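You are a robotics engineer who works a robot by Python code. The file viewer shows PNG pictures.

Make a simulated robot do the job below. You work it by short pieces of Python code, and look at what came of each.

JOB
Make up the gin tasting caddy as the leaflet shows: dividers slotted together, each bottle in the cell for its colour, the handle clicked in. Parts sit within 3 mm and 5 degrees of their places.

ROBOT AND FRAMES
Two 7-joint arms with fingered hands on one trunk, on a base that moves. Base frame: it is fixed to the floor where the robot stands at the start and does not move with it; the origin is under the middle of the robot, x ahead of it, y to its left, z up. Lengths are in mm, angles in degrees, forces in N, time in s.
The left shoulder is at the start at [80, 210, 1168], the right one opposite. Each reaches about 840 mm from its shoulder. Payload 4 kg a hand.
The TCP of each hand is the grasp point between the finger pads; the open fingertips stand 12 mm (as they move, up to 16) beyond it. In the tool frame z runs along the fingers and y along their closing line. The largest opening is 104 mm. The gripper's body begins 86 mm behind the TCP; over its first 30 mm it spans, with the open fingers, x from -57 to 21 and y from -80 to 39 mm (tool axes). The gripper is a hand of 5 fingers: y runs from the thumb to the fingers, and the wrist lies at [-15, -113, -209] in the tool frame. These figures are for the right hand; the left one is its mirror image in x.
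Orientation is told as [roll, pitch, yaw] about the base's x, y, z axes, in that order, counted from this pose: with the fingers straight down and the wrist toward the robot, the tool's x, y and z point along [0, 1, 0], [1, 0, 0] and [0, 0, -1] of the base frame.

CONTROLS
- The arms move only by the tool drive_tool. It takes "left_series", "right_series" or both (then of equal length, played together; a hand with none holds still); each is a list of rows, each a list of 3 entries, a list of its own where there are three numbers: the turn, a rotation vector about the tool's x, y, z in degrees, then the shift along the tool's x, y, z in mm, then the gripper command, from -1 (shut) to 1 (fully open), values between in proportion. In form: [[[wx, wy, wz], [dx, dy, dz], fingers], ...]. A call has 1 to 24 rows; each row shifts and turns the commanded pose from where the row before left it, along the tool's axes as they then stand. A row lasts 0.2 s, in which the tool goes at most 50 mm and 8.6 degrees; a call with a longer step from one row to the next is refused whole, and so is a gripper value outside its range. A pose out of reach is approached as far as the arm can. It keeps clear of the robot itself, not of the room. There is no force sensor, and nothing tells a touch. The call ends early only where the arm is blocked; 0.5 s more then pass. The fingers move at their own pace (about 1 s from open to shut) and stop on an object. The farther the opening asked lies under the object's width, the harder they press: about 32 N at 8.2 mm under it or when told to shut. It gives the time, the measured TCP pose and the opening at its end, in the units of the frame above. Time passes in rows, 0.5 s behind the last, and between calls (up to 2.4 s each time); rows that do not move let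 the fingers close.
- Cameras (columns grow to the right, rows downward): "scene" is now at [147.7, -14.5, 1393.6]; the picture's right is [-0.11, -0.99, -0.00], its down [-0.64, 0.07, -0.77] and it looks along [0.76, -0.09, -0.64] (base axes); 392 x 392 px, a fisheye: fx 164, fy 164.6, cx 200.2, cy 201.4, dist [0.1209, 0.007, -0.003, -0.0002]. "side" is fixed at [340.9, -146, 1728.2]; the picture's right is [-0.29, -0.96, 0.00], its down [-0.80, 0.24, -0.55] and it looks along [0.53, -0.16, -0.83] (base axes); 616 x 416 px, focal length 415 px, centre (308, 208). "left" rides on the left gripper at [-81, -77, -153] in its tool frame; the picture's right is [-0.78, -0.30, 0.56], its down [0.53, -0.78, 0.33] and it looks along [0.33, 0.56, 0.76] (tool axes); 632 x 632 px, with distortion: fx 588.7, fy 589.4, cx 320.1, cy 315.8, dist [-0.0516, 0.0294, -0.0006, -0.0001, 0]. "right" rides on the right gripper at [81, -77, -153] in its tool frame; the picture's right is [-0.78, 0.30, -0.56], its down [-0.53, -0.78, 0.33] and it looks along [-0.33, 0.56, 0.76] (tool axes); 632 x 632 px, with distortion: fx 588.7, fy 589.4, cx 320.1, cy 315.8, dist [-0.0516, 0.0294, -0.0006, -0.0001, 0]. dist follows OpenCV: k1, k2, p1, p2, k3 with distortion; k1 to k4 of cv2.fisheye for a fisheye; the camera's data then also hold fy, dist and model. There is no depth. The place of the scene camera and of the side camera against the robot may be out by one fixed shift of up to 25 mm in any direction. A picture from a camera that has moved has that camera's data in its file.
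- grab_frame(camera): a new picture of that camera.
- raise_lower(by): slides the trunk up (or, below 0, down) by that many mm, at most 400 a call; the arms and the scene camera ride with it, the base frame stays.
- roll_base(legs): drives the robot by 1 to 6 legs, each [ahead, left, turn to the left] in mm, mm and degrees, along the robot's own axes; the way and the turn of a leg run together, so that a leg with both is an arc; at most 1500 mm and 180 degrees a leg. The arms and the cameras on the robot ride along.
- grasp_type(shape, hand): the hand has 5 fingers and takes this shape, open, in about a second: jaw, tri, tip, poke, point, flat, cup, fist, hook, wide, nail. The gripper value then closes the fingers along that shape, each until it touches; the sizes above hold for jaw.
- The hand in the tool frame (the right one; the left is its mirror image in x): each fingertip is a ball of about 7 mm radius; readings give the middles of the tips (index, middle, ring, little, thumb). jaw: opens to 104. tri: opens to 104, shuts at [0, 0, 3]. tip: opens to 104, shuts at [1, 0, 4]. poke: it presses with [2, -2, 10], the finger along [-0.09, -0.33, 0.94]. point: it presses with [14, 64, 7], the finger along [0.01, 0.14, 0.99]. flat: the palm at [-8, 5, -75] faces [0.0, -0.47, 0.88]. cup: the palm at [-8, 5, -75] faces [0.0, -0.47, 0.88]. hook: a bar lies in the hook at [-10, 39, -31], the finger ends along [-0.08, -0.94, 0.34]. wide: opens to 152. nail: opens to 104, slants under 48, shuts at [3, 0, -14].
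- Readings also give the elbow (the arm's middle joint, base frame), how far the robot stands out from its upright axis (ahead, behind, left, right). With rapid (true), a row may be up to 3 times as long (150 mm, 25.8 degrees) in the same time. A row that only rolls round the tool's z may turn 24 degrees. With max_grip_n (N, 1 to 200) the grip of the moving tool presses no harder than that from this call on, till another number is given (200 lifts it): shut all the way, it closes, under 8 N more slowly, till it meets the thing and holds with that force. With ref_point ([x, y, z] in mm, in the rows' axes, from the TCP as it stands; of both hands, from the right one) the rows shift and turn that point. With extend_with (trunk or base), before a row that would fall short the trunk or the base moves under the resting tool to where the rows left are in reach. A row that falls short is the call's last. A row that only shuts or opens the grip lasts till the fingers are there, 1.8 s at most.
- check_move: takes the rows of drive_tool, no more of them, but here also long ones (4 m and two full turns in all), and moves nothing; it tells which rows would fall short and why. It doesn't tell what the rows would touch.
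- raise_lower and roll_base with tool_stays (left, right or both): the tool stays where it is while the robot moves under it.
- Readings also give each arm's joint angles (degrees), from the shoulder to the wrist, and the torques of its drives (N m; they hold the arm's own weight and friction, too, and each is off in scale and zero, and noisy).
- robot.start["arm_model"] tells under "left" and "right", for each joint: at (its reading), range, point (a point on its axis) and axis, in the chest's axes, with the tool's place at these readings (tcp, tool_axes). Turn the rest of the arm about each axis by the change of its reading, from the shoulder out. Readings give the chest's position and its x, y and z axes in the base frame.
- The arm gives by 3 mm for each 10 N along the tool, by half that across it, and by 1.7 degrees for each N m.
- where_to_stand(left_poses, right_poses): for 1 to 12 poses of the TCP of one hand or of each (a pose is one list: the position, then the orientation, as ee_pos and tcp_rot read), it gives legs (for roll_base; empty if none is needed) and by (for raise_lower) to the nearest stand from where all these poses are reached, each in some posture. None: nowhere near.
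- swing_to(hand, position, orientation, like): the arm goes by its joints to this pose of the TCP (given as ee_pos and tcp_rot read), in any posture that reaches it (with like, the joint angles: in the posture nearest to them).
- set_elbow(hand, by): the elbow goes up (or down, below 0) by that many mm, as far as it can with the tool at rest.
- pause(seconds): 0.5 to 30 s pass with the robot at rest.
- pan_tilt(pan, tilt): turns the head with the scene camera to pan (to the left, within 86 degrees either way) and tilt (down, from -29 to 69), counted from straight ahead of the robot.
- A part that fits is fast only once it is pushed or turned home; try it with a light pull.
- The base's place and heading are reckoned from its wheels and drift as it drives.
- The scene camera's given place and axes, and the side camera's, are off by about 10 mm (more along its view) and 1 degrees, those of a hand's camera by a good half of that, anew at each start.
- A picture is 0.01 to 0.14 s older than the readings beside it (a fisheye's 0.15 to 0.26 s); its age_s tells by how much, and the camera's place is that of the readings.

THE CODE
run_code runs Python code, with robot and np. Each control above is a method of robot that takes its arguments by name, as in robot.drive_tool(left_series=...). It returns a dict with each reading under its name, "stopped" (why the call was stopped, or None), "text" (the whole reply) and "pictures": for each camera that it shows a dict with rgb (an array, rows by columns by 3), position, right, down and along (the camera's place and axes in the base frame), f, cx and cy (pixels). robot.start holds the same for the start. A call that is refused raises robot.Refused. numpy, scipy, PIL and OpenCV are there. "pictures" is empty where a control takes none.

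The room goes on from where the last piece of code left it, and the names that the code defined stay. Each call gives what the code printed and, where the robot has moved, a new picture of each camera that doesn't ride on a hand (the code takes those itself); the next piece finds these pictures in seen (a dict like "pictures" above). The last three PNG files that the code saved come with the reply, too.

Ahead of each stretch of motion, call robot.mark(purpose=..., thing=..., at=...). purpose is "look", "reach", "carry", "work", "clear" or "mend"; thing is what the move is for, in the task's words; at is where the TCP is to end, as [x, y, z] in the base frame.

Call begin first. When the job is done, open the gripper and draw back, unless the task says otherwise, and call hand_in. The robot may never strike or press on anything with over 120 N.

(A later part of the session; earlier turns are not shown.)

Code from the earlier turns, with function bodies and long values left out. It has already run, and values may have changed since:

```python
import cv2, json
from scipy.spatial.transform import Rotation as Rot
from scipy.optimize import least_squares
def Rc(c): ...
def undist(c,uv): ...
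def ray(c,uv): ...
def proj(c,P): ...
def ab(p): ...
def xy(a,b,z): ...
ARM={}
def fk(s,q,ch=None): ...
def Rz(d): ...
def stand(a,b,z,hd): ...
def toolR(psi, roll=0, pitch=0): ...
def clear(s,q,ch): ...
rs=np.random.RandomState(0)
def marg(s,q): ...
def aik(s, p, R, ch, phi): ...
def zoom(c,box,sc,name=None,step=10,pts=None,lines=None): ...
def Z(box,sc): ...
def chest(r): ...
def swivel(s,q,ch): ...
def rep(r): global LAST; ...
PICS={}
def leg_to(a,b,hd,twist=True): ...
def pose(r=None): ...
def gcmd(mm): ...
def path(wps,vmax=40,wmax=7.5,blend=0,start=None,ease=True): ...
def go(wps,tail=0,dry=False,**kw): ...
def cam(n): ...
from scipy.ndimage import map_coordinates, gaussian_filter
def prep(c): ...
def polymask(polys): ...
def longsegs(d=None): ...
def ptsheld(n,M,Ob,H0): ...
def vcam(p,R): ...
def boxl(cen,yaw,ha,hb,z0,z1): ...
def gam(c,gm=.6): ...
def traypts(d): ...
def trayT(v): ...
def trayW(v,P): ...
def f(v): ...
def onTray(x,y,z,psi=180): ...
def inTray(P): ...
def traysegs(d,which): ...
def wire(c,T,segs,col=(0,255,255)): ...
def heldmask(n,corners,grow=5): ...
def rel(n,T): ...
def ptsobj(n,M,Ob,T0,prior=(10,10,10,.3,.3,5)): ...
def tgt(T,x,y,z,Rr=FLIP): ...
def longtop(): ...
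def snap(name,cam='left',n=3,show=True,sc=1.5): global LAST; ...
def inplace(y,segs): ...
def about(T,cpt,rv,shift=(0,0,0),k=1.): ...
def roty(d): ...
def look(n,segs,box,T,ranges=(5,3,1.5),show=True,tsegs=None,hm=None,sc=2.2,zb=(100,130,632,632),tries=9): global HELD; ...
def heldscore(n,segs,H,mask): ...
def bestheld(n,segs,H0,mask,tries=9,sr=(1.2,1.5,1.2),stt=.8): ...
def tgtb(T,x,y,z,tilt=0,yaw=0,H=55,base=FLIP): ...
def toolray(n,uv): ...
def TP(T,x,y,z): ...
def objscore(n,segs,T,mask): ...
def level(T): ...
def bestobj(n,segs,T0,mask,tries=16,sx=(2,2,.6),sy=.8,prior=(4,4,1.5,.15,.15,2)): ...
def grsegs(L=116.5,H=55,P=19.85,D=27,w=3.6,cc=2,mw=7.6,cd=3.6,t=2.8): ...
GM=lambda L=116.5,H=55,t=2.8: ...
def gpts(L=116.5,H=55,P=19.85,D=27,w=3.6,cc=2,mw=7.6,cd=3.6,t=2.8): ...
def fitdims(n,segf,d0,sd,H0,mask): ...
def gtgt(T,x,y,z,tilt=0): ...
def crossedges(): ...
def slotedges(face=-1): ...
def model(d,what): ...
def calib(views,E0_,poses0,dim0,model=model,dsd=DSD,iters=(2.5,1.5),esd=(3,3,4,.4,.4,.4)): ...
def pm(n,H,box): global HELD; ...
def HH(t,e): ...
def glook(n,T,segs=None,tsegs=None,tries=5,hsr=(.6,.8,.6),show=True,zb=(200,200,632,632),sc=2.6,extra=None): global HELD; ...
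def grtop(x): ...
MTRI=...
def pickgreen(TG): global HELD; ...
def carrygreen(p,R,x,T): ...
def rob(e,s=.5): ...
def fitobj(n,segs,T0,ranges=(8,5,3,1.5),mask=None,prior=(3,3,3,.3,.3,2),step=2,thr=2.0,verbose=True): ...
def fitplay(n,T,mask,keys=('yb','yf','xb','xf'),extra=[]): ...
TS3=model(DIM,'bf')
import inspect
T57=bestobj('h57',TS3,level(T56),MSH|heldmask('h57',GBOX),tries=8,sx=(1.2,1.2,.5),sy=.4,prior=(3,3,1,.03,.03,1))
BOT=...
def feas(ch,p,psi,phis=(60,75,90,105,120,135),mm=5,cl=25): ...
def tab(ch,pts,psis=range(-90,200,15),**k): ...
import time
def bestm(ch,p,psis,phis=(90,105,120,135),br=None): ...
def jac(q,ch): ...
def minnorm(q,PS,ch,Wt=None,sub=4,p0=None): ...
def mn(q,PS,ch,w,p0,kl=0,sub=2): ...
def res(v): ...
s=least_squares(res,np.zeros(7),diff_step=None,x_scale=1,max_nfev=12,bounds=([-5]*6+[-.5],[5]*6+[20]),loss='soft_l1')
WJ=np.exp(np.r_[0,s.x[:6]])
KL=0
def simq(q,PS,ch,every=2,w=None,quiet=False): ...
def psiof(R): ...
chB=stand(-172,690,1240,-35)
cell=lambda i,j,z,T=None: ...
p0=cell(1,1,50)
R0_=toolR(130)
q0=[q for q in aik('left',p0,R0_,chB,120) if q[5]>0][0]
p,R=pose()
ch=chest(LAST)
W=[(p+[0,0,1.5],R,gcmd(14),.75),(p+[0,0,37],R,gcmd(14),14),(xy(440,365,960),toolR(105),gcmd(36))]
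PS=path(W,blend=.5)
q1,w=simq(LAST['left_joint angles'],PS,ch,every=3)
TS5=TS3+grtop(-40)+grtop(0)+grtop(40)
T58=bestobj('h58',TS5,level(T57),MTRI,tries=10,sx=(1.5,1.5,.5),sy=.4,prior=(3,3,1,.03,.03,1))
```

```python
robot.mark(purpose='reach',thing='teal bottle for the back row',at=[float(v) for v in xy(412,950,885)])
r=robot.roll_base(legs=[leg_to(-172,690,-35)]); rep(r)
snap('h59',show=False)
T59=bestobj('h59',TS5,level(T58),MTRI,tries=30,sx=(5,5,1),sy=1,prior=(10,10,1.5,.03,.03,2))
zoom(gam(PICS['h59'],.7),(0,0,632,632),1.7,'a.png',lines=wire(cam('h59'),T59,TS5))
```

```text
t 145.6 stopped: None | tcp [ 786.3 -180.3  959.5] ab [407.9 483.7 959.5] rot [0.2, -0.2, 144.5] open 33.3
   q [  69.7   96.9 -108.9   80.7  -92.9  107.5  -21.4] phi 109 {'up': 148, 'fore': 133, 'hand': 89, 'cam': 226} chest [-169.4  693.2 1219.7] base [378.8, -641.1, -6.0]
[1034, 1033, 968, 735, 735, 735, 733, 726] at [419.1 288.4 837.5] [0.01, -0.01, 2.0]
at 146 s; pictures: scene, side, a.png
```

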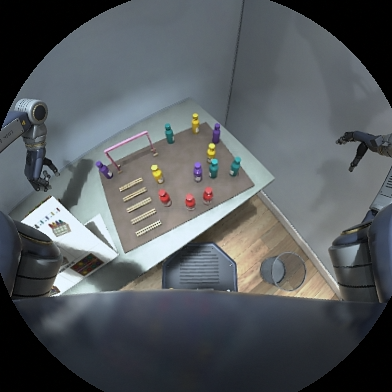

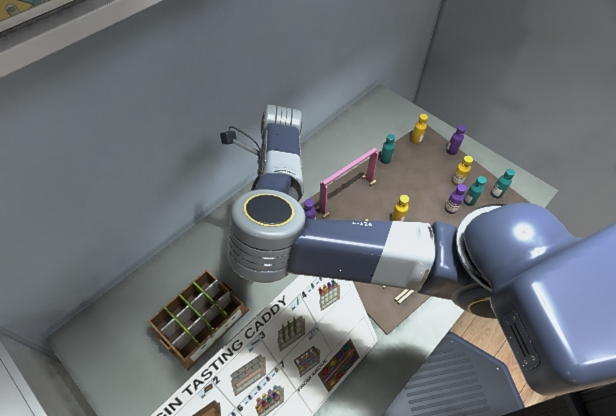

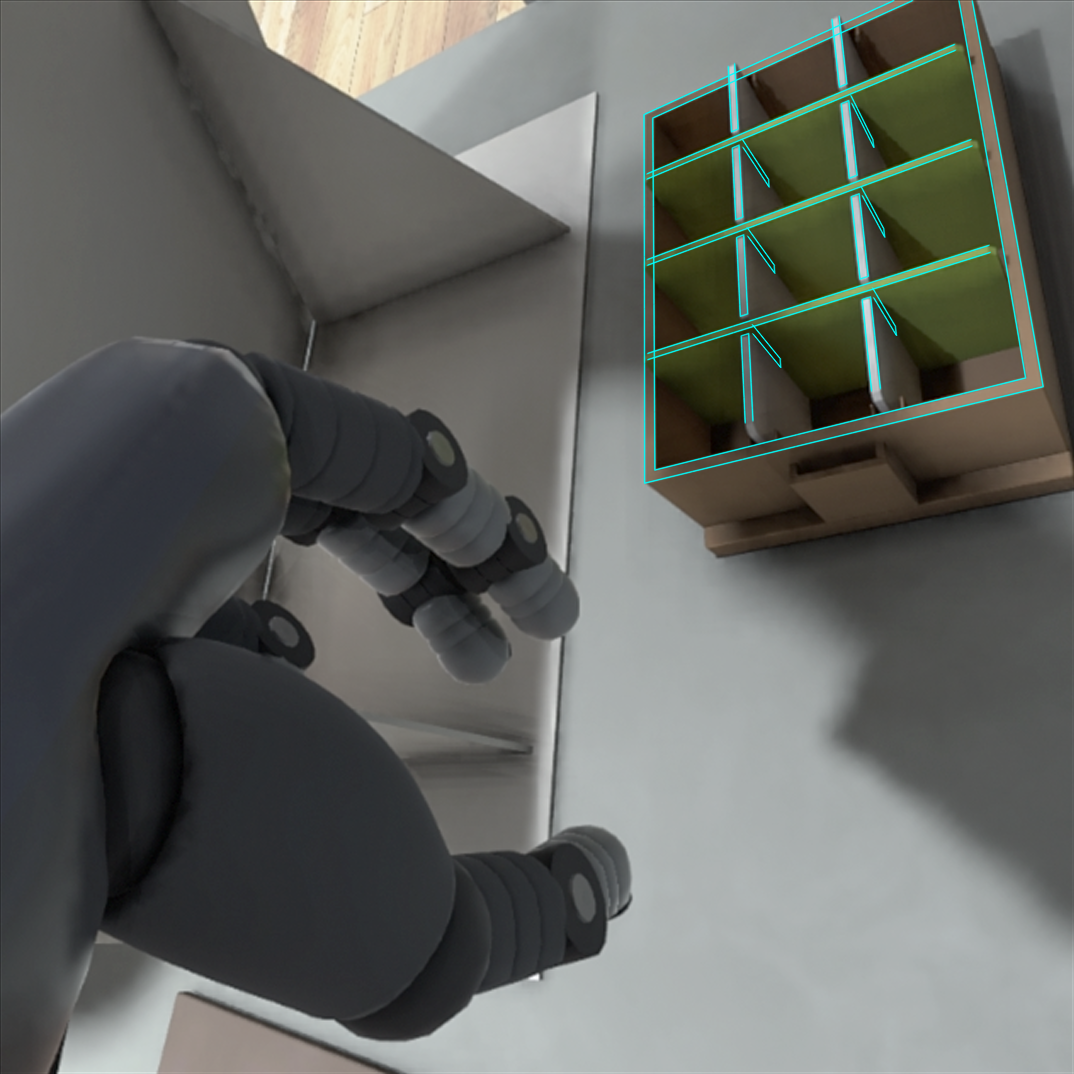

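```python
chB=chest(LAST); print('shoulder',ab(fk('left',LAST['left_joint angles'],chB)[2][1]))
def tab2(ch,pts,psis,phi):
    print('phi',phi,' '.join(f'{s:7d}' for s in psis))
    for n,p in pts.items():
        row=[]
        for s in psis:
            Q=[q for q in aik('left',p,toolR(s),ch,phi) if q[5]>0]
            if not Q: row.append('      .'); continue
            q=Q[0]; row.append(f"{round(min(marg('left',q),q[3]-2)):3d}/{round(min(clear('left',q,ch).values())):3d}")
        print(n.ljust(7),' '.join(row))
for dz in (0,35):
    c_=(chB[0]+[0,0,dz],chB[1]); print('dz',dz)
    tab2(c_,{k:xy(*v,885) for k,v in BOT.items()},range(-60,91,15),100)
    CP={f'c{i}{j}z{z}':cell(i,j,z,T59) for i,j in ((0,0),(3,0),(0,1),(0,2),(3,2)) for z in (48,168)}
    tab2(c_,CP,range(30,151,15),105); tab2(c_,CP,range(30,151,15),120)
```

```text
shoulder [  15.7  565.  1219.6]
dz 0
phi 100     -60     -45     -30     -15       0      15      30      45      60      75      90
P1       17/ 42   2/ 33  22/ 25  24/ 20  21/ 24  23/ 33  28/ 44  24/ 56  18/ 68  13/ 76  10/ 82
P2       37/143  42/153  39/166  39/181  26/197       .       .       .       .       .       .
P3       21/101  21/113  26/127  26/140  19/152  14/162  11/169   8/174   6/177   5/178   5/177
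T1       17/ 83  40/ 85  35/ 89  33/ 97  35/107  33/119  26/133  21/149  12/171       .       .
T2       25/125  26/138  30/152  27/166  20/177  15/186  11/193   8/199   5/203   4/206   2/208
T3       30/162  31/175  35/187  28/198  22/208  17/216  12/223   9/230       .       .       .
Y1       12/123  39/130  41/141  35/156  23/175       .       .       .       .       .       .
Y2       32/120  30/131  31/145  33/158  26/171  20/183  15/193  11/203   8/213       .       .
Y3       21/ 46  14/ 53  14/ 64  19/ 78  25/ 92  18/ 97  13/102  10/106   8/109   7/110   7/108
R1        0/ 56   1/ 64   9/ 83  18/102  14/114  11/122   9/127   9/128   9/127  10/123  12/118
R2        7/105  14/124  21/143  15/157  12/167  10/172   8/174   8/174   9/171  11/166  13/160
R3       16/131  21/148  23/164  17/176  13/184  10/190   8/193   7/194   7/193   8/190  10/185
phi 105      30      45      60      75      90     105     120     135     150
c00z48        .       .   4/ 35   9/ 44  15/ 52  21/ 59  25/ 63  20/ 63       .
c00z168       .       .   1/124   6/128  12/133  18/138  15/140   9/134   5/116
c30z48    2/ 27   7/ 35  12/ 44  18/ 54  23/ 63  22/ 70  17/ 74  13/ 75   9/ 70
c30z168       .   4/122   9/128  15/132  19/137  12/142   6/148   2/143       .
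c01z48        .       .       .   2/ 31   7/ 41  13/ 50  18/ 56  18/ 60  14/ 61
c01z168       .       .       .       .   5/ 95  10/100  13/107   8/113   3/120
c02z48        .       .       .       .   0/ 28   6/ 38  11/ 46  15/ 52  13/ 55
c02z168       .       .       .       .       .   3/ 63   8/ 69   7/ 75   2/ 82
c32z48        .       .   0/ 11   6/ 24  11/ 37  16/ 48  16/ 57  12/ 63   9/ 66
c32z168       .       .       .   2/ 57   8/ 61  10/ 67   5/ 73   1/ 79       .
phi 120      30      45      60      75      90     105     120     135     150
c00z48    0/ 32   3/ 40   8/ 50  13/ 62  18/ 73  24/ 81  25/ 84  21/ 79       .
c00z168       .       .   4/124   9/128  15/133  21/138  20/145  13/151   6/126
c30z48    7/ 39  12/ 49  17/ 62  22/ 76  24/ 88  24/ 97  24/101  18/100  13/ 93
c30z168   2/118   7/122  12/128  15/132  16/137  18/142  14/149   8/155   2/158
c01z48        .       .   1/ 32   6/ 45  11/ 59  17/ 70  21/ 78  24/ 81  17/ 78
c01z168       .       .       .   2/ 90   8/ 95  13/100  18/107  14/113   7/120
c02z48        .       .       .       .   5/ 41  10/ 55  14/ 66  19/ 73  19/ 75
c02z168       .       .       .       .   1/ 58   6/ 63  11/ 69  14/ 75   8/ 82
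c32z48        .   0/ -4   6/ 12  12/ 33  17/ 51  21/ 67  23/ 80  21/ 88  17/ 91
c32z168       .       .       .   6/ 57  11/ 61  14/ 67  15/ 73  10/ 79   6/ 86
dz 35
phi 100     -60     -45     -30     -15       0      15      30      45      60      75      90
P1       19/ 47   3/ 37  23/ 27  18/ 22  15/ 27  18/ 38  23/ 51  27/ 64  21/ 76  17/ 86  13/ 93
P2       37/162  40/171  37/184  35/200  20/217       .       .       .       .       .       .
P3       15/119  16/131  21/145  28/158  22/170  18/180  14/187  11/192   9/195   8/196   8/195
T1       17/101  37/103  31/108  30/115  33/125  36/138  30/152  25/169   0/197       .       .
T2       20/143  22/156  26/170  30/183  23/195  18/204  14/211  11/217   9/222   7/226   5/228
T3       26/180  28/192  32/205  31/216  25/226  20/235  16/243   3/252       .       .       .
Y1       11/142  39/148  37/160  30/175  16/196       .       .       .       .       .       .
Y2       28/138  26/149  28/163  32/176  29/189  23/201  19/212  15/222   6/235       .       .
Y3       14/ 53   7/ 62   8/ 74  14/ 89  22/106  21/115  17/120  14/125  12/127  11/128  10/127
R1            .       .   2/ 93  14/117  17/131  14/140  13/145  12/146  13/145  13/141  15/136
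R2        0/122   8/142  18/161  18/175  15/184  13/189  12/192  12/191  12/189  14/184  16/178
R3       10/148  16/166  25/182  20/194  16/202  13/207  11/211  10/212  10/211  11/208  13/203
phi 105      30      45      60      75      90     105     120     135     150
c00z48        .   1/ 31   5/ 40  10/ 50  16/ 60  22/ 68  29/ 74  14/ 75       .
c00z168       .       .   2/124   7/128  13/133  18/138  17/145  12/150   5/133
c30z48    3/ 31   8/ 39  14/ 49  19/ 61  25/ 72  26/ 80  21/ 85  16/ 87  12/ 83
c30z168       .   5/122  10/128  16/132  21/137  15/142   9/149   5/155   1/152
c01z48        .       .       .   3/ 36   9/ 47  14/ 57  20/ 65  22/ 70  17/ 72
c01z168       .       .       .       .   5/ 95  11/100  16/107  11/113   6/120
c02z48        .       .       .       .   2/ 32   7/ 43  12/ 53  17/ 60  16/ 65
c02z168       .       .       .       .       .   4/ 63   9/ 69  10/ 75   5/ 82
c32z48        .       .   1/ 12   7/ 26  13/ 41  17/ 54  19/ 65  15/ 71  13/ 75
c32z168       .       .       .   3/ 57   9/ 61  13/ 67   8/ 73   4/ 79   1/ 86
phi 120      30      45      60      75      90     105     120     135     150
c00z48    2/ 34   5/ 43   9/ 54  14/ 67  20/ 80  23/ 89  24/ 93  14/ 87       .
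c00z168       .   1/119   5/124  10/128  16/133  21/138  23/145  16/151   5/142
c30z48    9/ 42  13/ 52  19/ 66  21/ 81  21/ 94  22/104  23/110  21/110  15/103
c30z168   4/118   8/122  14/128  19/132  20/137  22/142  17/149  11/155   6/162
c01z48        .       .   3/ 34   8/ 49  13/ 63  18/ 76  23/ 85  24/ 89  20/ 86
c01z168       .       .       .   3/ 90   9/ 95  14/100  19/107  17/113  10/120
c02z48        .       .       .   1/ 27   6/ 44  11/ 59  16/ 71  20/ 80  22/ 83
c02z168       .       .       .       .   2/ 58   7/ 63  12/ 69  16/ 75  12/ 82
c32z48        .   2/ -4   8/ 12  13/ 33  18/ 54  20/ 71  21/ 85  22/ 94  20/ 98
c32z168       .       .   2/ 54   8/ 57  13/ 61  17/ 67  18/ 73  13/ 79  10/ 86
at 146 s; pictures: none, as the robot has not moved
```

```python
c=cam('h59'); p,R=pose(PICS['h59']['read']); print(LAST['left_fingertips'])
def onx(u,v,x):
    d=R.T@ray(c,(u,v)) if True else None; o=R.T@(np.array(c['position'])-p); d=d.ravel(); return o+d*(x-o[0])/d[0]
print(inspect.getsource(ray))
zz=Z((0,0),1.7)
for nm,(u,v),xs in (('thumb dip',(582,897),(-8,-10)),('index dip',(527,525),(-15,-17)),('index pip',(438,455),(-16,-18)),('ring',(283,631),(14,18))):
    print(nm,[onx(*zz(u,v),x) for x in xs])
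lines=[]
for t in LAST['left_fingertips']:
    q_=p+R@np.array(t); print(proj(c,[q_])*1.7)
```

```text
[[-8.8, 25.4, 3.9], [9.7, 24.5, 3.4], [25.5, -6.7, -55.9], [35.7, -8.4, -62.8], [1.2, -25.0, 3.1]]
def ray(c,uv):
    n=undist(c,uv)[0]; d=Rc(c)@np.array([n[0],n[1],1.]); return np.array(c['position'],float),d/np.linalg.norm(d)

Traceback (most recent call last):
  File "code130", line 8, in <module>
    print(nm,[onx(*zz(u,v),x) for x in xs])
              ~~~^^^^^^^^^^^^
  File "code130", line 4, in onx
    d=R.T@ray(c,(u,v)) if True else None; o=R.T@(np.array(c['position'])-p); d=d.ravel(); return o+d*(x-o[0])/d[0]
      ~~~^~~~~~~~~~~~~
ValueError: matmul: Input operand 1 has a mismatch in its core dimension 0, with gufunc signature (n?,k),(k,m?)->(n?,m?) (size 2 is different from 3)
at 146 s; pictures: none, as the robot has not moved
```

```python
def onx(u,v,x):
    o,d=ray(c,(u,v)); o=R.T@(o-p); d=R.T@d; return o+d*(x-o[0])/d[0]
for nm,(u,v),xs in (('thumb dip',(582,897),(-8,-10)),('index dip',(527,525),(-15,-17)),('index pip',(438,455),(-16,-18))):
    print(nm,[onx(*zz(u,v),x) for x in xs])
for t in LAST['left_fingertips']:
    print(proj(c,[p+R@np.array(t)])*1.7)
```

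```text
thumb dip [array([ -8. , -34.8, -16.6]), array([-10. , -35.8, -20.2])]
index dip [array([-15. ,  37.5,  -4.1]), array([-17. ,  34.1,  -8.5])]
index pip [array([-16. ,  40.7, -31.2]), array([-18. ,  37.2, -34.8])]
[[543.2 603.1]]
[[472.  653.2]]
[[196.  786.7]]
[[111.7 822.1]]
[[582.1 870.2]]
at 146 s; pictures: none, as the robot has not moved
```

```python
OFF=np.array([-1,1.5])
def bxy(n,z): return xy(*(np.array(BOT[n])+OFF),z)
gO=gcmd(36)
W=[(xy(405,600,972),toolR(84),gO),(xy(400,880,972),toolR(14),gO),(bxy('T1',932),toolR(0),gO,30)]
PS=go(W,blend=.7,vmax=45,wmax=8.2,tail=1,dry=True)
q1,w=simq(LAST['left_joint angles'],PS,chest(LAST),every=2); print(w)
```

```text
18 rows; every row is in reach
0 [408. 498. 961.] psi 112 [68.0, 97.0, -109.0, 82.0, -94.0, 108.0, -22.0] phi 109 m 7 dq 2 {'up': 148, 'fore': 133, 'hand': 88, 'cam': 224}
2 [406. 556. 967.] psi 96 [62.0, 98.0, -107.0, 88.0, -97.0, 107.0, -25.0] phi 108 m 8 dq 3 {'up': 148, 'fore': 133, 'hand': 84, 'cam': 222}
4 [405. 614. 972.] psi 81 [55.0, 98.0, -106.0, 91.0, -100.0, 106.0, -30.0] phi 107 m 9 dq 4 {'up': 147, 'fore': 138, 'hand': 100, 'cam': 239}
6 [404. 676. 972.] psi 65 [47.0, 98.0, -106.0, 92.0, -104.0, 104.0, -37.0] phi 106 m 11 dq 4 {'up': 144, 'fore': 144, 'hand': 134, 'cam': 272}
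8 [403. 738. 972.] psi 50 [39.0, 97.0, -105.0, 91.0, -109.0, 101.0, -45.0] phi 106 m 14 dq 4 {'up': 141, 'fore': 152, 'hand': 177, 'cam': 314}
10 [401. 800. 972.] psi 34 [32.0, 97.0, -105.0, 88.0, -113.0, 97.0, -55.0] phi 106 m 18 dq 5 {'up': 140, 'fore': 159, 'hand': 225, 'cam': 357}
12 [400. 862. 972.] psi 19 [26.0, 96.0, -105.0, 84.0, -117.0, 90.0, -66.0] phi 105 m 25 dq 6 {'up': 140, 'fore': 164, 'hand': 276, 'cam': 399}
14 [405. 915. 953.] psi 7 [20.0, 93.0, -106.0, 76.0, -120.0, 82.0, -76.0] phi 104 m 31 dq 4 {'up': 136, 'fore': 158, 'hand': 321, 'cam': 435}
16 [411. 952. 932.] psi 0 [15.0, 90.0, -107.0, 69.0, -122.0, 76.0, -82.0] phi 104 m 34 dq 3 {'up': 132, 'fore': 154, 'hand': 348, 'cam': 459}
{'m': 7, 'up': 132, 'fore': 133, 'hand': 84, 'cam': 221, 'dq': 6, 'j4': 69}
at 146 s; pictures: scene, side
```

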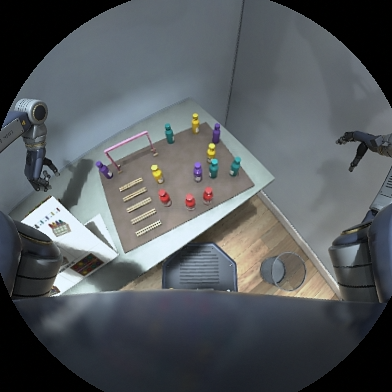

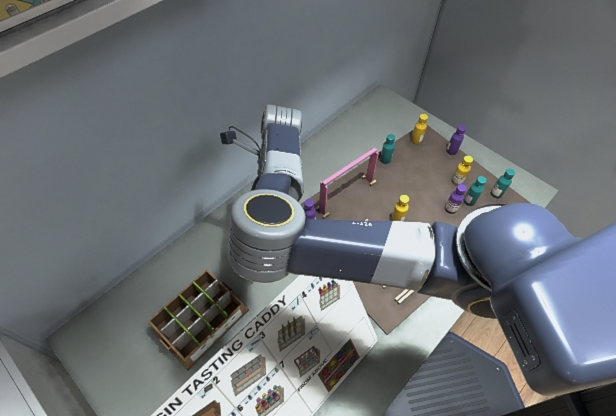

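```python
W=[(xy(405,600,972),toolR(90),gO),(xy(402,885,972),toolR(32),gO),(bxy('T1',932),toolR(20),gO,30)]
go(W,blend=.7,vmax=45,wmax=8.2,tail=1)
snap('b1',show=False); zoom(gam(PICS['b1'],.8),(0,0,632,632),1.7,'a.png')
```

```text
t 149.6 stopped: None | tcp [1016.2 -589.3  932.6] ab [410.7 952.9 932.6] rot [0.1, 0.0, 49.0] open 33.5
   q [   6.8   92.9 -113.7   58.9 -110.6   83.3  -67.7] phi 112 {'up': 160, 'fore': 190, 'hand': 365, 'cam': 485} chest [-169.7  695.2 1218.8] base [378.8, -641.1, -6.0]
   rows 15 err [ 0.4 -1.4  0.6] [ 0.1  0.1 -0. ]
at 150 s; pictures: scene, side, a.png
```

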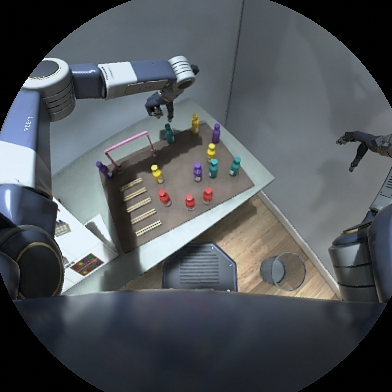

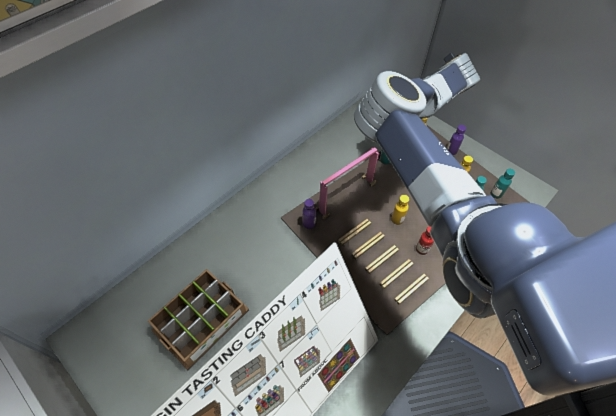

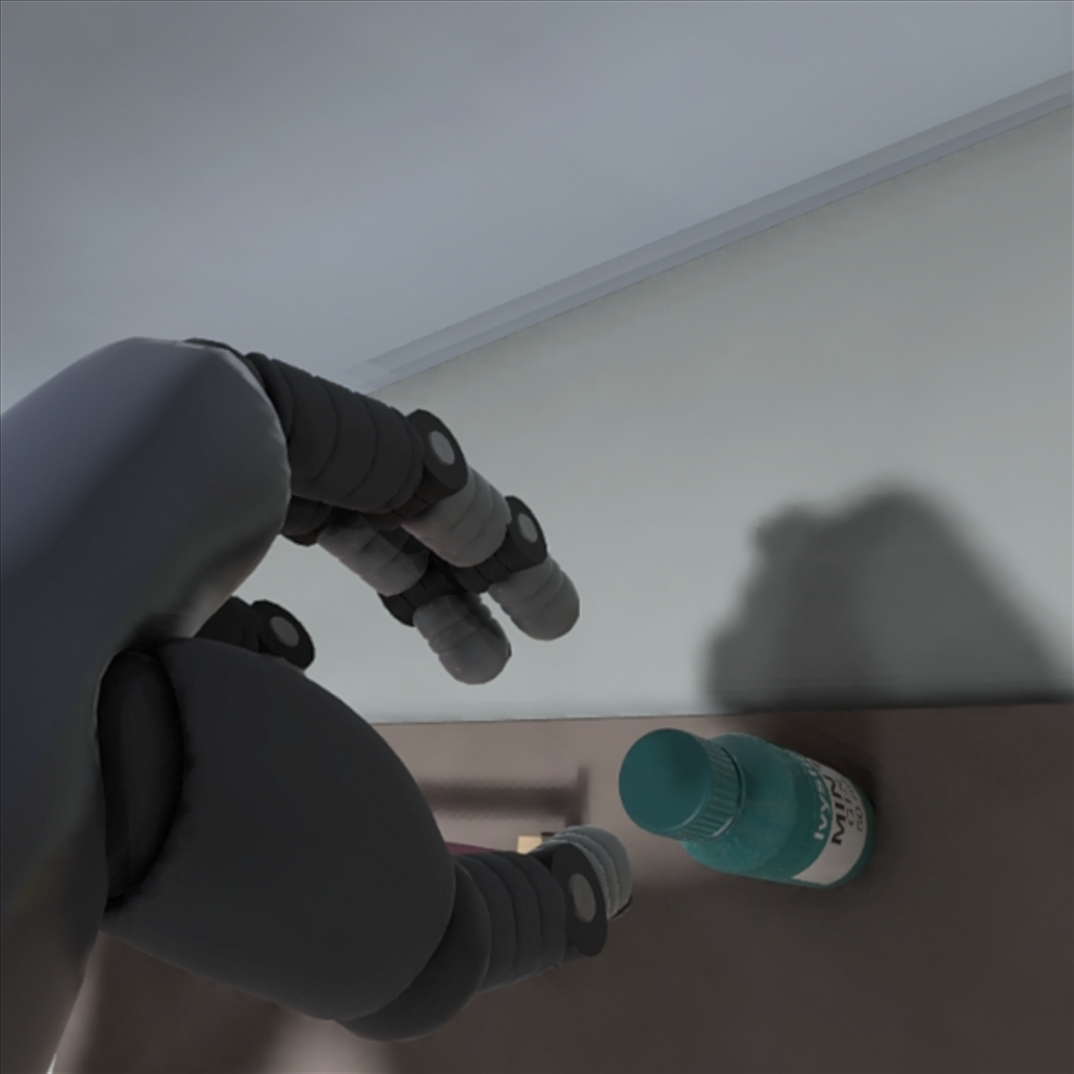

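```python
zoom(gam(PICS['b1'],.55),(350,410,530,540),6,'a.png')
```

```text
at 150 s; pictures: a.png
```

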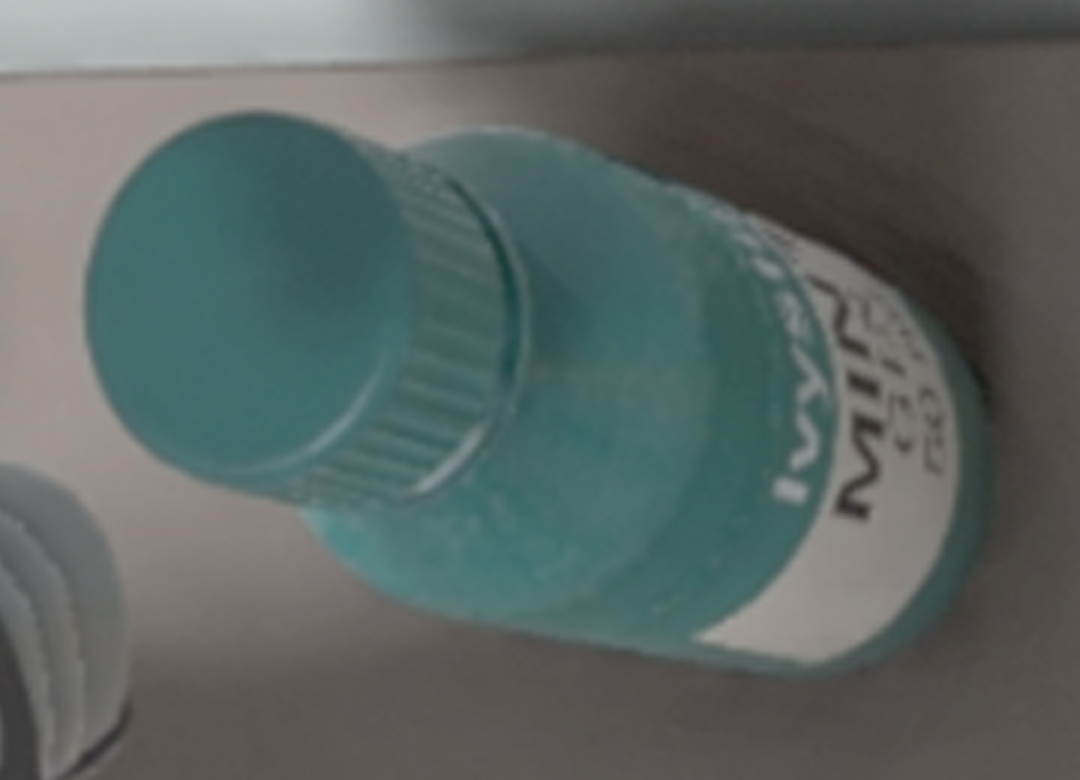

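```python
zz=Z((350,410),6)
sil=[(85,300),(100,215),(150,150),(210,119),(260,111),(320,124),(105,385),(150,445),(200,477),(390,150),(260,493),(430,140),(490,126),(550,135),(305,520),(340,565),(400,598),(470,621),(640,170),(750,213),(880,280),(560,637),(700,661),(780,674),(950,335),(985,400),(992,460),(975,555),(920,630),(860,664)]
inner=dict(top=[(415,250),(402,350),(350,432)],capb=[(530,300),(515,400),(470,472)],crease=[(700,300),(707,400),(650,540)])
def prof(H,rc,hc,rb,zs,hs,cv=.6,rn=8.5):
    t=np.linspace(0,1,9)[1:]
    sh=[(zs+hs*u,rb-(rb-rn)*((1-cv)*u+cv*(1-np.sqrt(1-u*u*.96))/.8)) for u in t]
    P=[(0,rb-1.5),(.5,rb-.5),(1.5,rb)]+[(z,rb) for z in np.linspace(6,zs,12)]+sh+[(z,rc) for z in np.linspace(H-hc,H-1.2,6)]+[(H-.35,rc-.35),(H,rc-1.2)]
    return np.array(P)
def rays(c,uv):
    n=undist(c,np.array(uv,float)); d=np.c_[n,np.ones(len(n))]@Rc(c).T; return np.array(c['position'],float),d
def sdist(o,d,T,P):
    ol=T[0].T@(o-T[1]); dl=d@T[0]
    k=(P[None,:,0]-ol[2])/dl[:,2:3]; x=ol[0]+k*dl[:,0:1]; y=ol[1]+k*dl[:,1:2]
    return np.hypot(x,y)-P[None,:,1]
def dense(P,step=.5):
    s_=np.r_[0,np.cumsum(np.linalg.norm(np.diff(P,axis=0),axis=1))]; u=np.arange(0,s_[-1],step); return np.c_[np.interp(u,s_,P[:,0]),np.interp(u,s_,P[:,1])]
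c=cam('b1'); o,d=rays(c,[zz(*q) for q in sil]); DI={k:rays(c,[zz(*q) for q in v])[1] for k,v in inner.items()}
def f(v,z0=788):
    T=(np.eye(3),xy(v[0],v[1],z0)); P=prof(*v[2:9]); H,rc,hc,rb,zs=v[2:7]
    r=list(sdist(o,d,T,dense(P)).min(1))
    for k,zr in (('top',(H-1.2,rc)),('capb',(H-hc,rc)),('crease',(zs,rb))): r+=list(sdist(o,DI[k],T,np.array([zr]))[:,0]*.5)
    return np.r_[r,(v[7]-14)*.02,(v[8]-.5)*.3]
for z0 in (786,788):
    s_=least_squares(f,[411,952,100,10.5,15,16.5,65,14,.5],args=(z0,),diff_step=1e-4); print(z0,np.round(s_.x,2).tolist(),np.round(np.sqrt(np.mean(s_.fun**2)),2),'sd',np.round(np.sqrt(np.diag(np.linalg.inv(s_.jac.T@s_.jac)))*.2,2).tolist())
BP=s_.x[2:9]; PB=prof(*BP)
def circ(c,T,z,r,n=40):
    t=np.linspace(0,2*np.pi,n); return proj(c,np.c_[r*np.cos(t),r*np.sin(t),np.full(n,z)]@T[0].T+T[1])
T=(np.eye(3),xy(s_.x[0],s_.x[1],788))
zoom(gam(PICS['b1'],.55),(350,410,530,540),6,'a.png',lines=[circ(c,T,z,r) for z,r in PB[[2,14,17,20,23,28,30]]])
```

```text
786 [409.43, 954.93, 100.22, 11.32, 18.85, 16.85, 63.98, 40.43, -0.7] 0.19 sd [0.06, 0.12, 0.31, 0.08, 0.45, 0.06, 0.44, 0.42, 0.16]
788 [409.18, 955.57, 99.54, 11.26, 18.66, 16.75, 63.31, 27.04, -0.13] 0.18 sd [0.06, 0.11, 0.32, 0.09, 0.68, 0.06, 0.46, 0.86, 0.17]
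at 150 s; pictures: a.png
```

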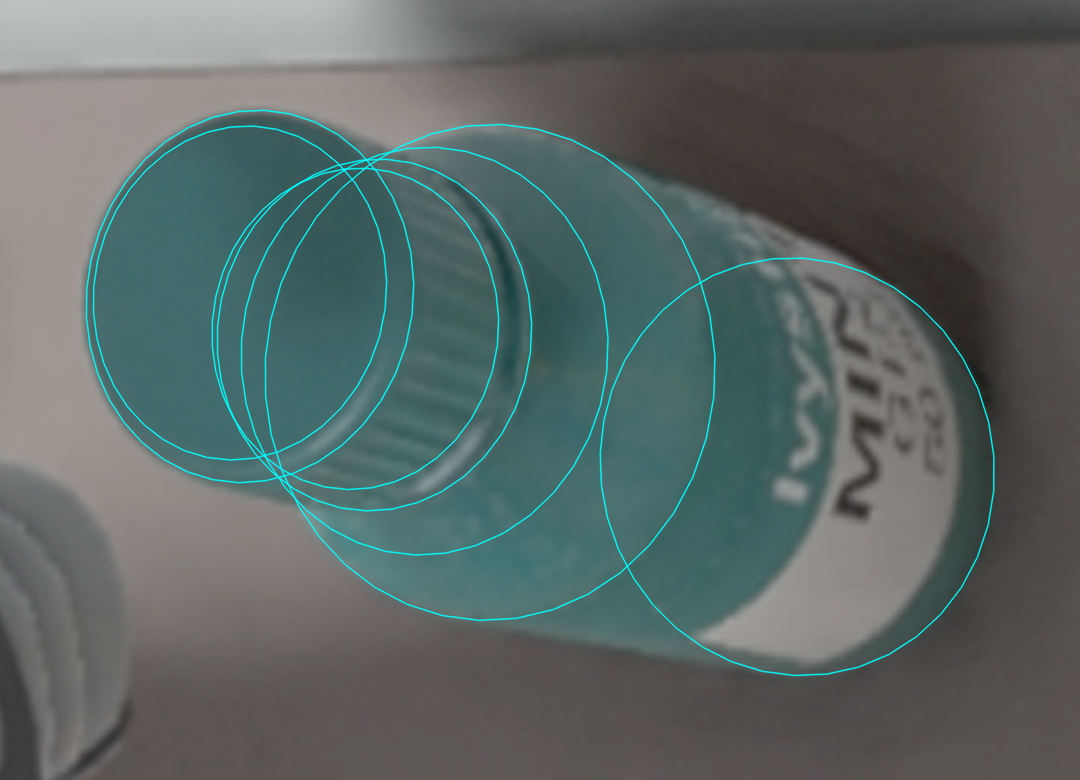

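```python
BH=99.8
PB=np.array([(0,15.4),(.5,16.3),(1.5,16.8),(20,16.8),(40,16.8),(63.3,16.8),(66,15.7),(72,12.6),(78,9.5),(81.2,9),(81.3,11.25),(90,11.25),(BH-1.2,11.25),(BH-.35,10.9),(BH,10.05)])
PBD=dense(PB,.6)
def bsil(c,T,step=3.):
    S=4; cs=[circ(c,T,z,r,48) for z,r in PB]; al=np.vstack(cs); lo=np.floor(al.min(0))-3; sz=((al.max(0)-lo+4)*S).astype(int)
    if sz.max()>4000: return None,None
    m=np.zeros((sz[1],sz[0]),np.uint8)
    for a_,b_ in zip(cs[:-1],cs[1:]): cv2.fillConvexPoly(m,cv2.convexHull(np.round(((np.vstack([a_,b_])-lo+.5)*S-.5)*16).astype(np.int32)),1,8,4)
    k=max(cv2.findContours(m,cv2.RETR_EXTERNAL,cv2.CHAIN_APPROX_NONE)[0],key=len)[:,0].astype(float)
    from scipy.ndimage import gaussian_filter1d as g1
    k=g1(k,3,axis=0,mode='wrap'); t=np.roll(k,-4,0)-np.roll(k,4,0); t/=np.linalg.norm(t,axis=1)[:,None]
    i=np.arange(0,len(k),int(step*S)); return (k[i]+.5)/S-.5+lo,t[i]
def edges2(g,uv,t,rng,thr=2.5,mask=None):
    n=np.c_[-t[:,1],t[:,0]]; s=np.arange(-rng-1,rng+1.01,.25); H,W=g[0].shape; G=0
    for ch_ in g:
        v=0
        for k in (-1.2,0,1.2):
            q=uv[:,None]+n[:,None]*s[None,:,None]+t[:,None]*k; v=v+map_coordinates(ch_,[q[...,1],q[...,0]],order=1,mode='nearest')/3
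        G=G+((v[:,4:]-v[:,:-4]))**2
    G=np.sqrt(G/3); s=s[2:-2]; pk=np.zeros_like(G,bool); pk[:,1:-1]=(G[:,1:-1]>=G[:,:-2])&(G[:,1:-1]>G[:,2:])
    sc=np.where(pk,np.sqrt(np.minimum(G,12))*np.exp(-.5*(s/(rng*.7))**2),0); j=np.clip(sc.argmax(1),1,len(s)-2); ii=np.arange(len(uv))
    a,b,cc=G[ii,j-1],G[ii,j],G[ii,j+1]; off=s[j]+.25*.5*(a-cc)/np.minimum(a-2*b+cc,-1e-6)
    vis=(uv[:,0]>3)&(uv[:,0]<W-4)&(uv[:,1]>3)&(uv[:,1]<H-4)
    if mask is not None: vis&=~mask[np.clip(uv[:,1].round().astype(int),0,H-1),np.clip(uv[:,0].round().astype(int),0,W-1)]
    return uv+n*off[:,None],(sc.max(1)>0)&(b>thr)&vis,off,b,vis
def botT(T0,v):
    # v: shift of the cap's middle (3), lean about it (2)
    Rn=Rot.from_rotvec(np.radians([v[3],v[4],0])).as_matrix()@T0[0]; k=np.array([0,0,BH-7.5]); return Rn,T0[1]+T0[0]@k+v[:3]-Rn@k
def fitbot(n,T0,mask,prior,v0=None,ranges=(7,4,2.5,1.5)):
    c=cam(n); g=prep(PICS[n]); v=np.zeros(5) if v0 is None else np.array(v0,float)
    for rg in ranges:
        uv,t=bsil(c,botT(T0,v)); m,ok,off,b,vis=edges2(g,uv,t,rg,mask=mask); o,d=rays(c,m[ok])
        s=least_squares(lambda v:np.r_[sdist(o,d,botT(T0,v),PBD).min(1)/.25,v/np.array(prior)],v,loss='cauchy',diff_step=None,x_scale=np.minimum(prior,1),max_nfev=12); v=s.x
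    uv,t=bsil(c,botT(T0,v)); m,ok,off,b,vis=edges2(g,uv,t,1.5,mask=mask)
    return botT(T0,v),v,float((np.sqrt(np.minimum(b,12)/12)*np.exp(-.5*(off/.7)**2))[ok].sum())-.5*float(((v/np.array(prior))**2).sum()),int(vis.sum()),np.sqrt(np.diag(np.linalg.inv(s.jac.T@s.jac)))
def bestbot(n,T0,mask,prior,sp,tries=10):
    res=[]
    for i in range(tries):
        try: res.append(fitbot(n,T0,mask,prior,rs.randn(5)*np.array(sp)*(i>0),ranges=(7,4,2.5,1.5) if i%2==0 else (4,2.5,1.5)))
        except Exception as e: pass
    res.sort(key=lambda x:-x[2]); b=res[0]; print('  bottle fit',[round(x[2]) for x in res],'of',b[3],'v',np.round(b[1],1).tolist(),'sd',np.round(b[4],2).tolist()); return b[0]
def bline(n,T,col=(255,255,0)):
    uv,t=bsil(cam(n),T,1.); return [(np.vstack([uv,uv[:1]]),col)]
MATZ=787.5
t0=time.time()
TB=bestbot('b1',(np.eye(3),bxy('T1',MATZ)),MTRI,(8,8,.5,.15,.15),(3,3,0,0,0)); print(ab(TB[1]),time.time()-t0)
zoom(gam(PICS['b1'],.55),(330,390,550,560),4,'a.png',lines=bline('b1',TB))
```

```text
bottle fit [6, 0, -27, -36, -45, -61, -62, -62, -83, -178] of 104 v [-7.5, -0.8, -0.1, 0.1, 0.0] sd [0.2, 0.41, 0.52, 0.18, 0.14]
[404.1 948.5 787.4] 1.9530532360076904
at 150 s; pictures: a.png
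```

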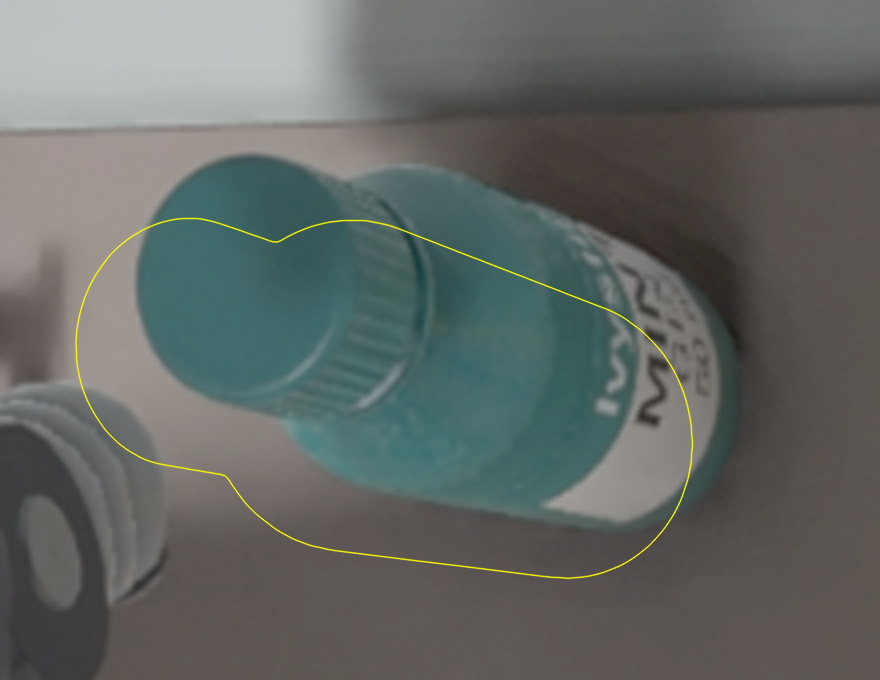

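```python
HUE=dict(T=88,P=135,Y=25,R=0)
def cmask(n,col):
    hsv=cv2.cvtColor(cv2.GaussianBlur(PICS[n]['rgb'],(0,0),.8),cv2.COLOR_RGB2HSV).astype(int); dh=np.abs((hsv[...,0]-HUE[col]+90)%180-90)
    return (dh<(8 if col in 'YR' else 16))&(hsv[...,1]>(130 if col in 'YR' else 70))&(hsv[...,2]>12)
def rob_(r): return np.sign(r)*np.sqrt(np.log1p(r*r))
def fitbot(n,T0,mask,prior,v0=None,ranges=(7,4,2.5,1.5)):
    c=cam(n); g=prep(PICS[n]); v=np.zeros(5) if v0 is None else np.array(v0,float)
    for rg in ranges:
        uv,t=bsil(c,botT(T0,v)); m,ok,off,b,vis=edges2(g,uv,t,rg,mask=mask); o,d=rays(c,m[ok])
        s=least_squares(lambda v:np.r_[rob_(sdist(o,d,botT(T0,v),PBD).min(1)/(.12+.06*rg)),v/np.array(prior)],v,x_scale=np.minimum(prior,1),max_nfev=15); v=s.x
    uv,t=bsil(c,botT(T0,v)); m,ok,off,b,vis=edges2(g,uv,t,1.5,mask=mask)
    return botT(T0,v),v,float((np.sqrt(np.minimum(b,12)/12)*np.exp(-.5*(off/.7)**2))[ok].sum())-.5*float(((v/np.array(prior))**2).sum()),int(vis.sum()),np.sqrt(np.diag(np.linalg.inv(s.jac.T@s.jac)))
def colinit(n,T0,col,mask,rng=12):
    c=cam(n); M_=cmask(n,col).astype(float); best=None
    def sc(dx,dy):
        uv,t=bsil(c,(T0[0],T0[1]+[dx,dy,0]),2.); nn=np.c_[-t[:,1],t[:,0]]; s=0
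        ctr=uv.mean(0); sg=np.sign(((uv-ctr)*nn).sum()); 
        for k in (2,5,9):
            for sgn in (1,-1):
                q=uv+sg*sgn*nn*k; q=np.clip(q,0,631); ok=~mask[q[:,1].astype(int),q[:,0].astype(int)]
                s-=sgn*M_[q[ok,1].astype(int),q[ok,0].astype(int)].sum()
        return s
    G=[(sc(dx,dy),dx,dy) for dx in np.arange(-rng,rng+.1,3) for dy in np.arange(-rng,rng+.1,3)]; _,x0,y0=max(G)
    G=[(sc(x0+dx,y0+dy),x0+dx,y0+dy) for dx in (-2,-1,0,1,2) for dy in (-2,-1,0,1,2)]; _,x0,y0=max(G)
    return T0[0],T0[1]+[x0,y0,0]
def findbot(n,name,mask=None,show=True):
    mask=MTRI if mask is None else mask
    T=colinit(n,(np.eye(3),bxy(name,MATZ)),name[0],mask); T=bestbot(n,T,mask,(3,3,.7,.2,.2),(.8,.8,0,0,0),6); print(name,'at',ab(T[1]),'off',ab(T[1])[:2]-np.array(BOT[name]))
    if show: zoom(gam(PICS[n],.6),(232,282,632,632),2.4,'a.png',lines=bline(n,T))
    return T
t0=time.time(); TB=findbot('b1','T1'); print(time.time()-t0)
```

```text
bottle fit [73, 73, 73, 73, 73, 73] of 113 v [0.3, 0.4, 0.4, 0.0, -0.1] sd [0.06, 0.24, 0.39, 0.1, 0.06]
T1 at [409.2 955.7 787.9] off [-2.8  5.7]
3.528103828430176
at 150 s; pictures: a.png
```

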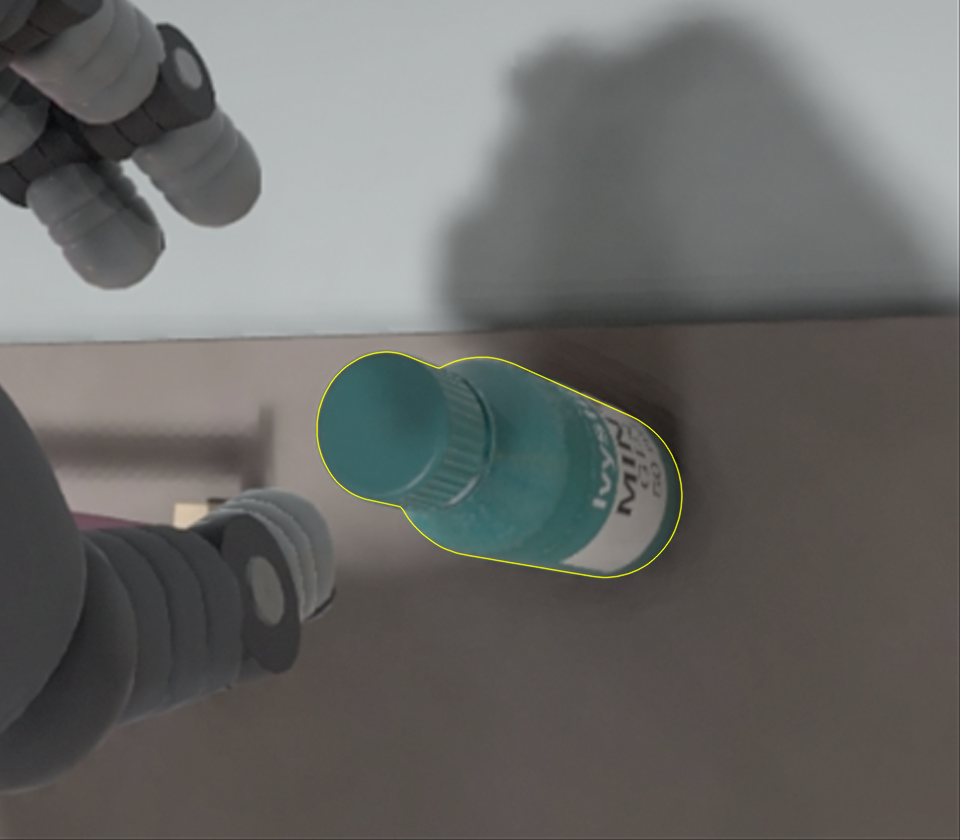

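```python
def gpose(TB,psi,depth=4.0):
    Rg=toolR(psi); return TB[1]+[0,0,BH]-Rg@np.array([.4,1.1,-depth]),Rg
G,Rg=gpose(TB,20)
go([(G+[0,0,22],Rg,gO,16),(G,Rg,gcmd(33),12)],ease=False,tail=0)
snap('b1g',show=False)
p,R=pose(); print(LAST['left_fingertips'])
c=cam('b1g'); zoom(gam(PICS['b1g'],.6),(232,282,632,632),2.4,'a.png',lines=bline('b1g',TB))
```

```text
t 150.8 stopped: None | tcp [1014.3 -592.6  882.7] ab [407.5 954.9 882.7] rot [0.2, 0.0, 49.0] open 32.5
   q [   4.8   87.4 -116.3   55.5 -113.1   79.5  -65.3] phi 112 {'up': 149, 'fore': 175, 'hand': 370, 'cam': 486} chest [-169.7  695.3 1218.8] base [378.8, -641.1, -6.0]
   rows 4 err [-1.5  1.  -1. ] [ 0.1  0.1 -0. ]
   camera reading differs by [ 1.6 -0.4 -0.4]
[[-9.0, 23.7, 4.0], [9.2, 23.5, 4.1], [25.5, -6.7, -55.9], [35.7, -8.4, -62.8], [0.4, -24.3, 2.5]]
at 151 s; pictures: scene, side, a.png
```

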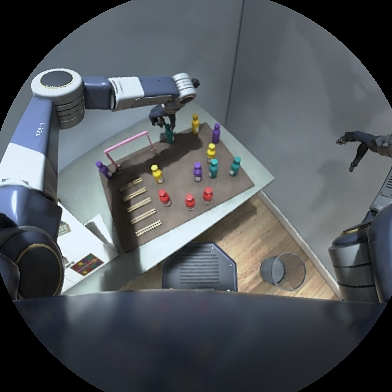

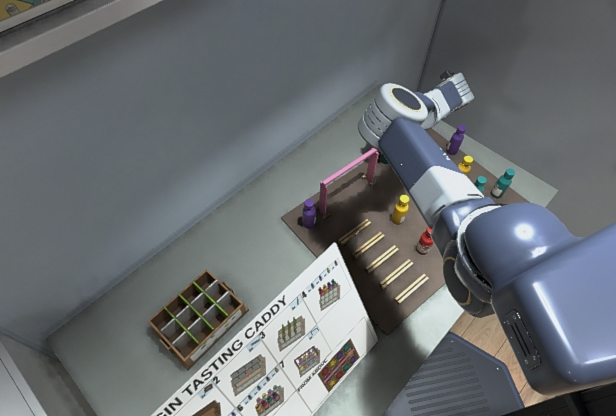

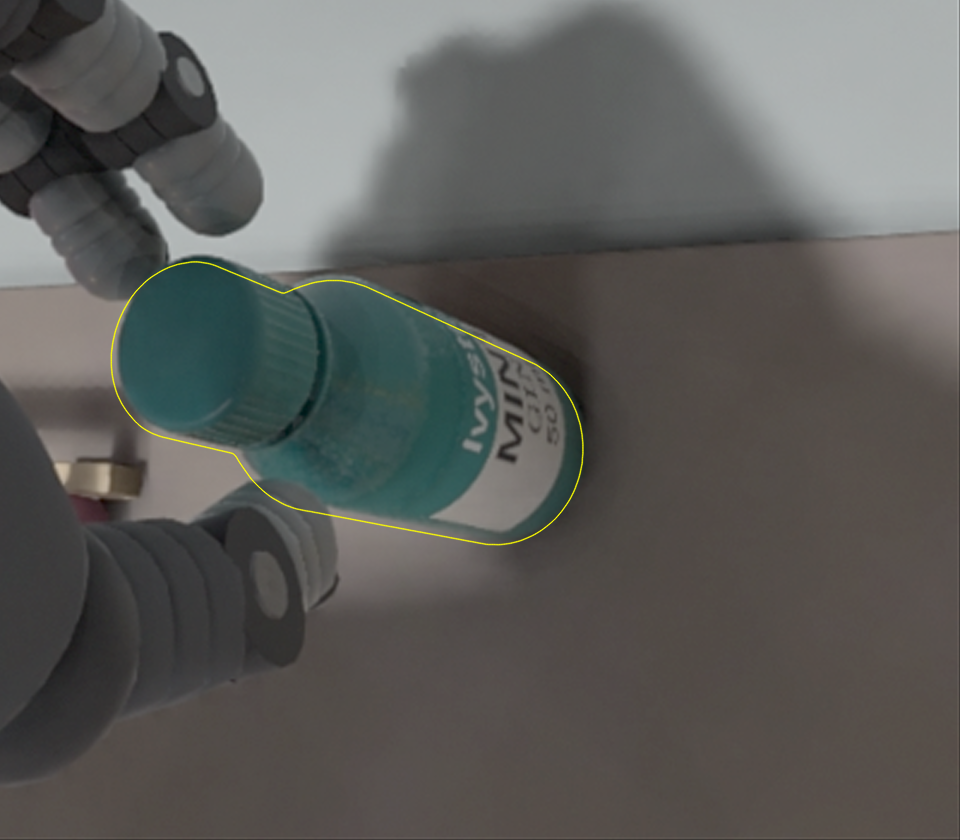

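```python
def intool(n,T):
    p,R=pose(PICS[n]['read']); return R.T@(T[1]+T[0]@[0,0,BH]-p),R.T@(T[1]-p)
TB2=bestbot('b1g',TB,MTRI,(3,3,3,.3,.3),(.8,.8,0,0,0),6); print(ab(TB2[1]),intool('b1g',TB2))
r=robot.drive_tool(left_series=[[[0,0,0],[0,0,0],-.99]],max_grip_n=12); rep(r); print(r['left_fingertips'])
snap('b1c',show=False)
zoom(gam(PICS['b1c'],.6),(200,280,520,560),3.4,'a.png',lines=bline('b1c',TB2))
```

```text
bottle fit [58, 58, 56, 56, 46, 32] of 97 v [1.0, 0.6, -1.1, -0.2, -0.2] sd [0.08, 0.37, 0.4, 0.17, 0.07]
[410.5 956.1 786.8] (array([-0.9,  1.9, -4.1]), array([-1.6,  2.2, 95.6]))
t 151.9 stopped: None | tcp [1014.5 -592.2  883.2] ab [407.8 954.6 883.2] rot [0.1, 0.1, 49.0] open 15.5
   q [   4.8   87.4 -116.3   55.5 -113.    79.5  -65.3] phi 112 {'up': 149, 'fore': 175, 'hand': 370, 'cam': 485} chest [-169.8  695.1 1218.8] base [378.8, -641.1, -6.0]
[[-8.7, 14.3, 3.9], [9.4, 12.0, 3.7], [25.5, -6.7, -55.9], [35.7, -8.4, -62.8], [0.3, -18.4, 2.7]]
   camera reading differs by [ 1.6 -1.2 -0.4]
at 152 s; pictures: scene, side, a.png
```

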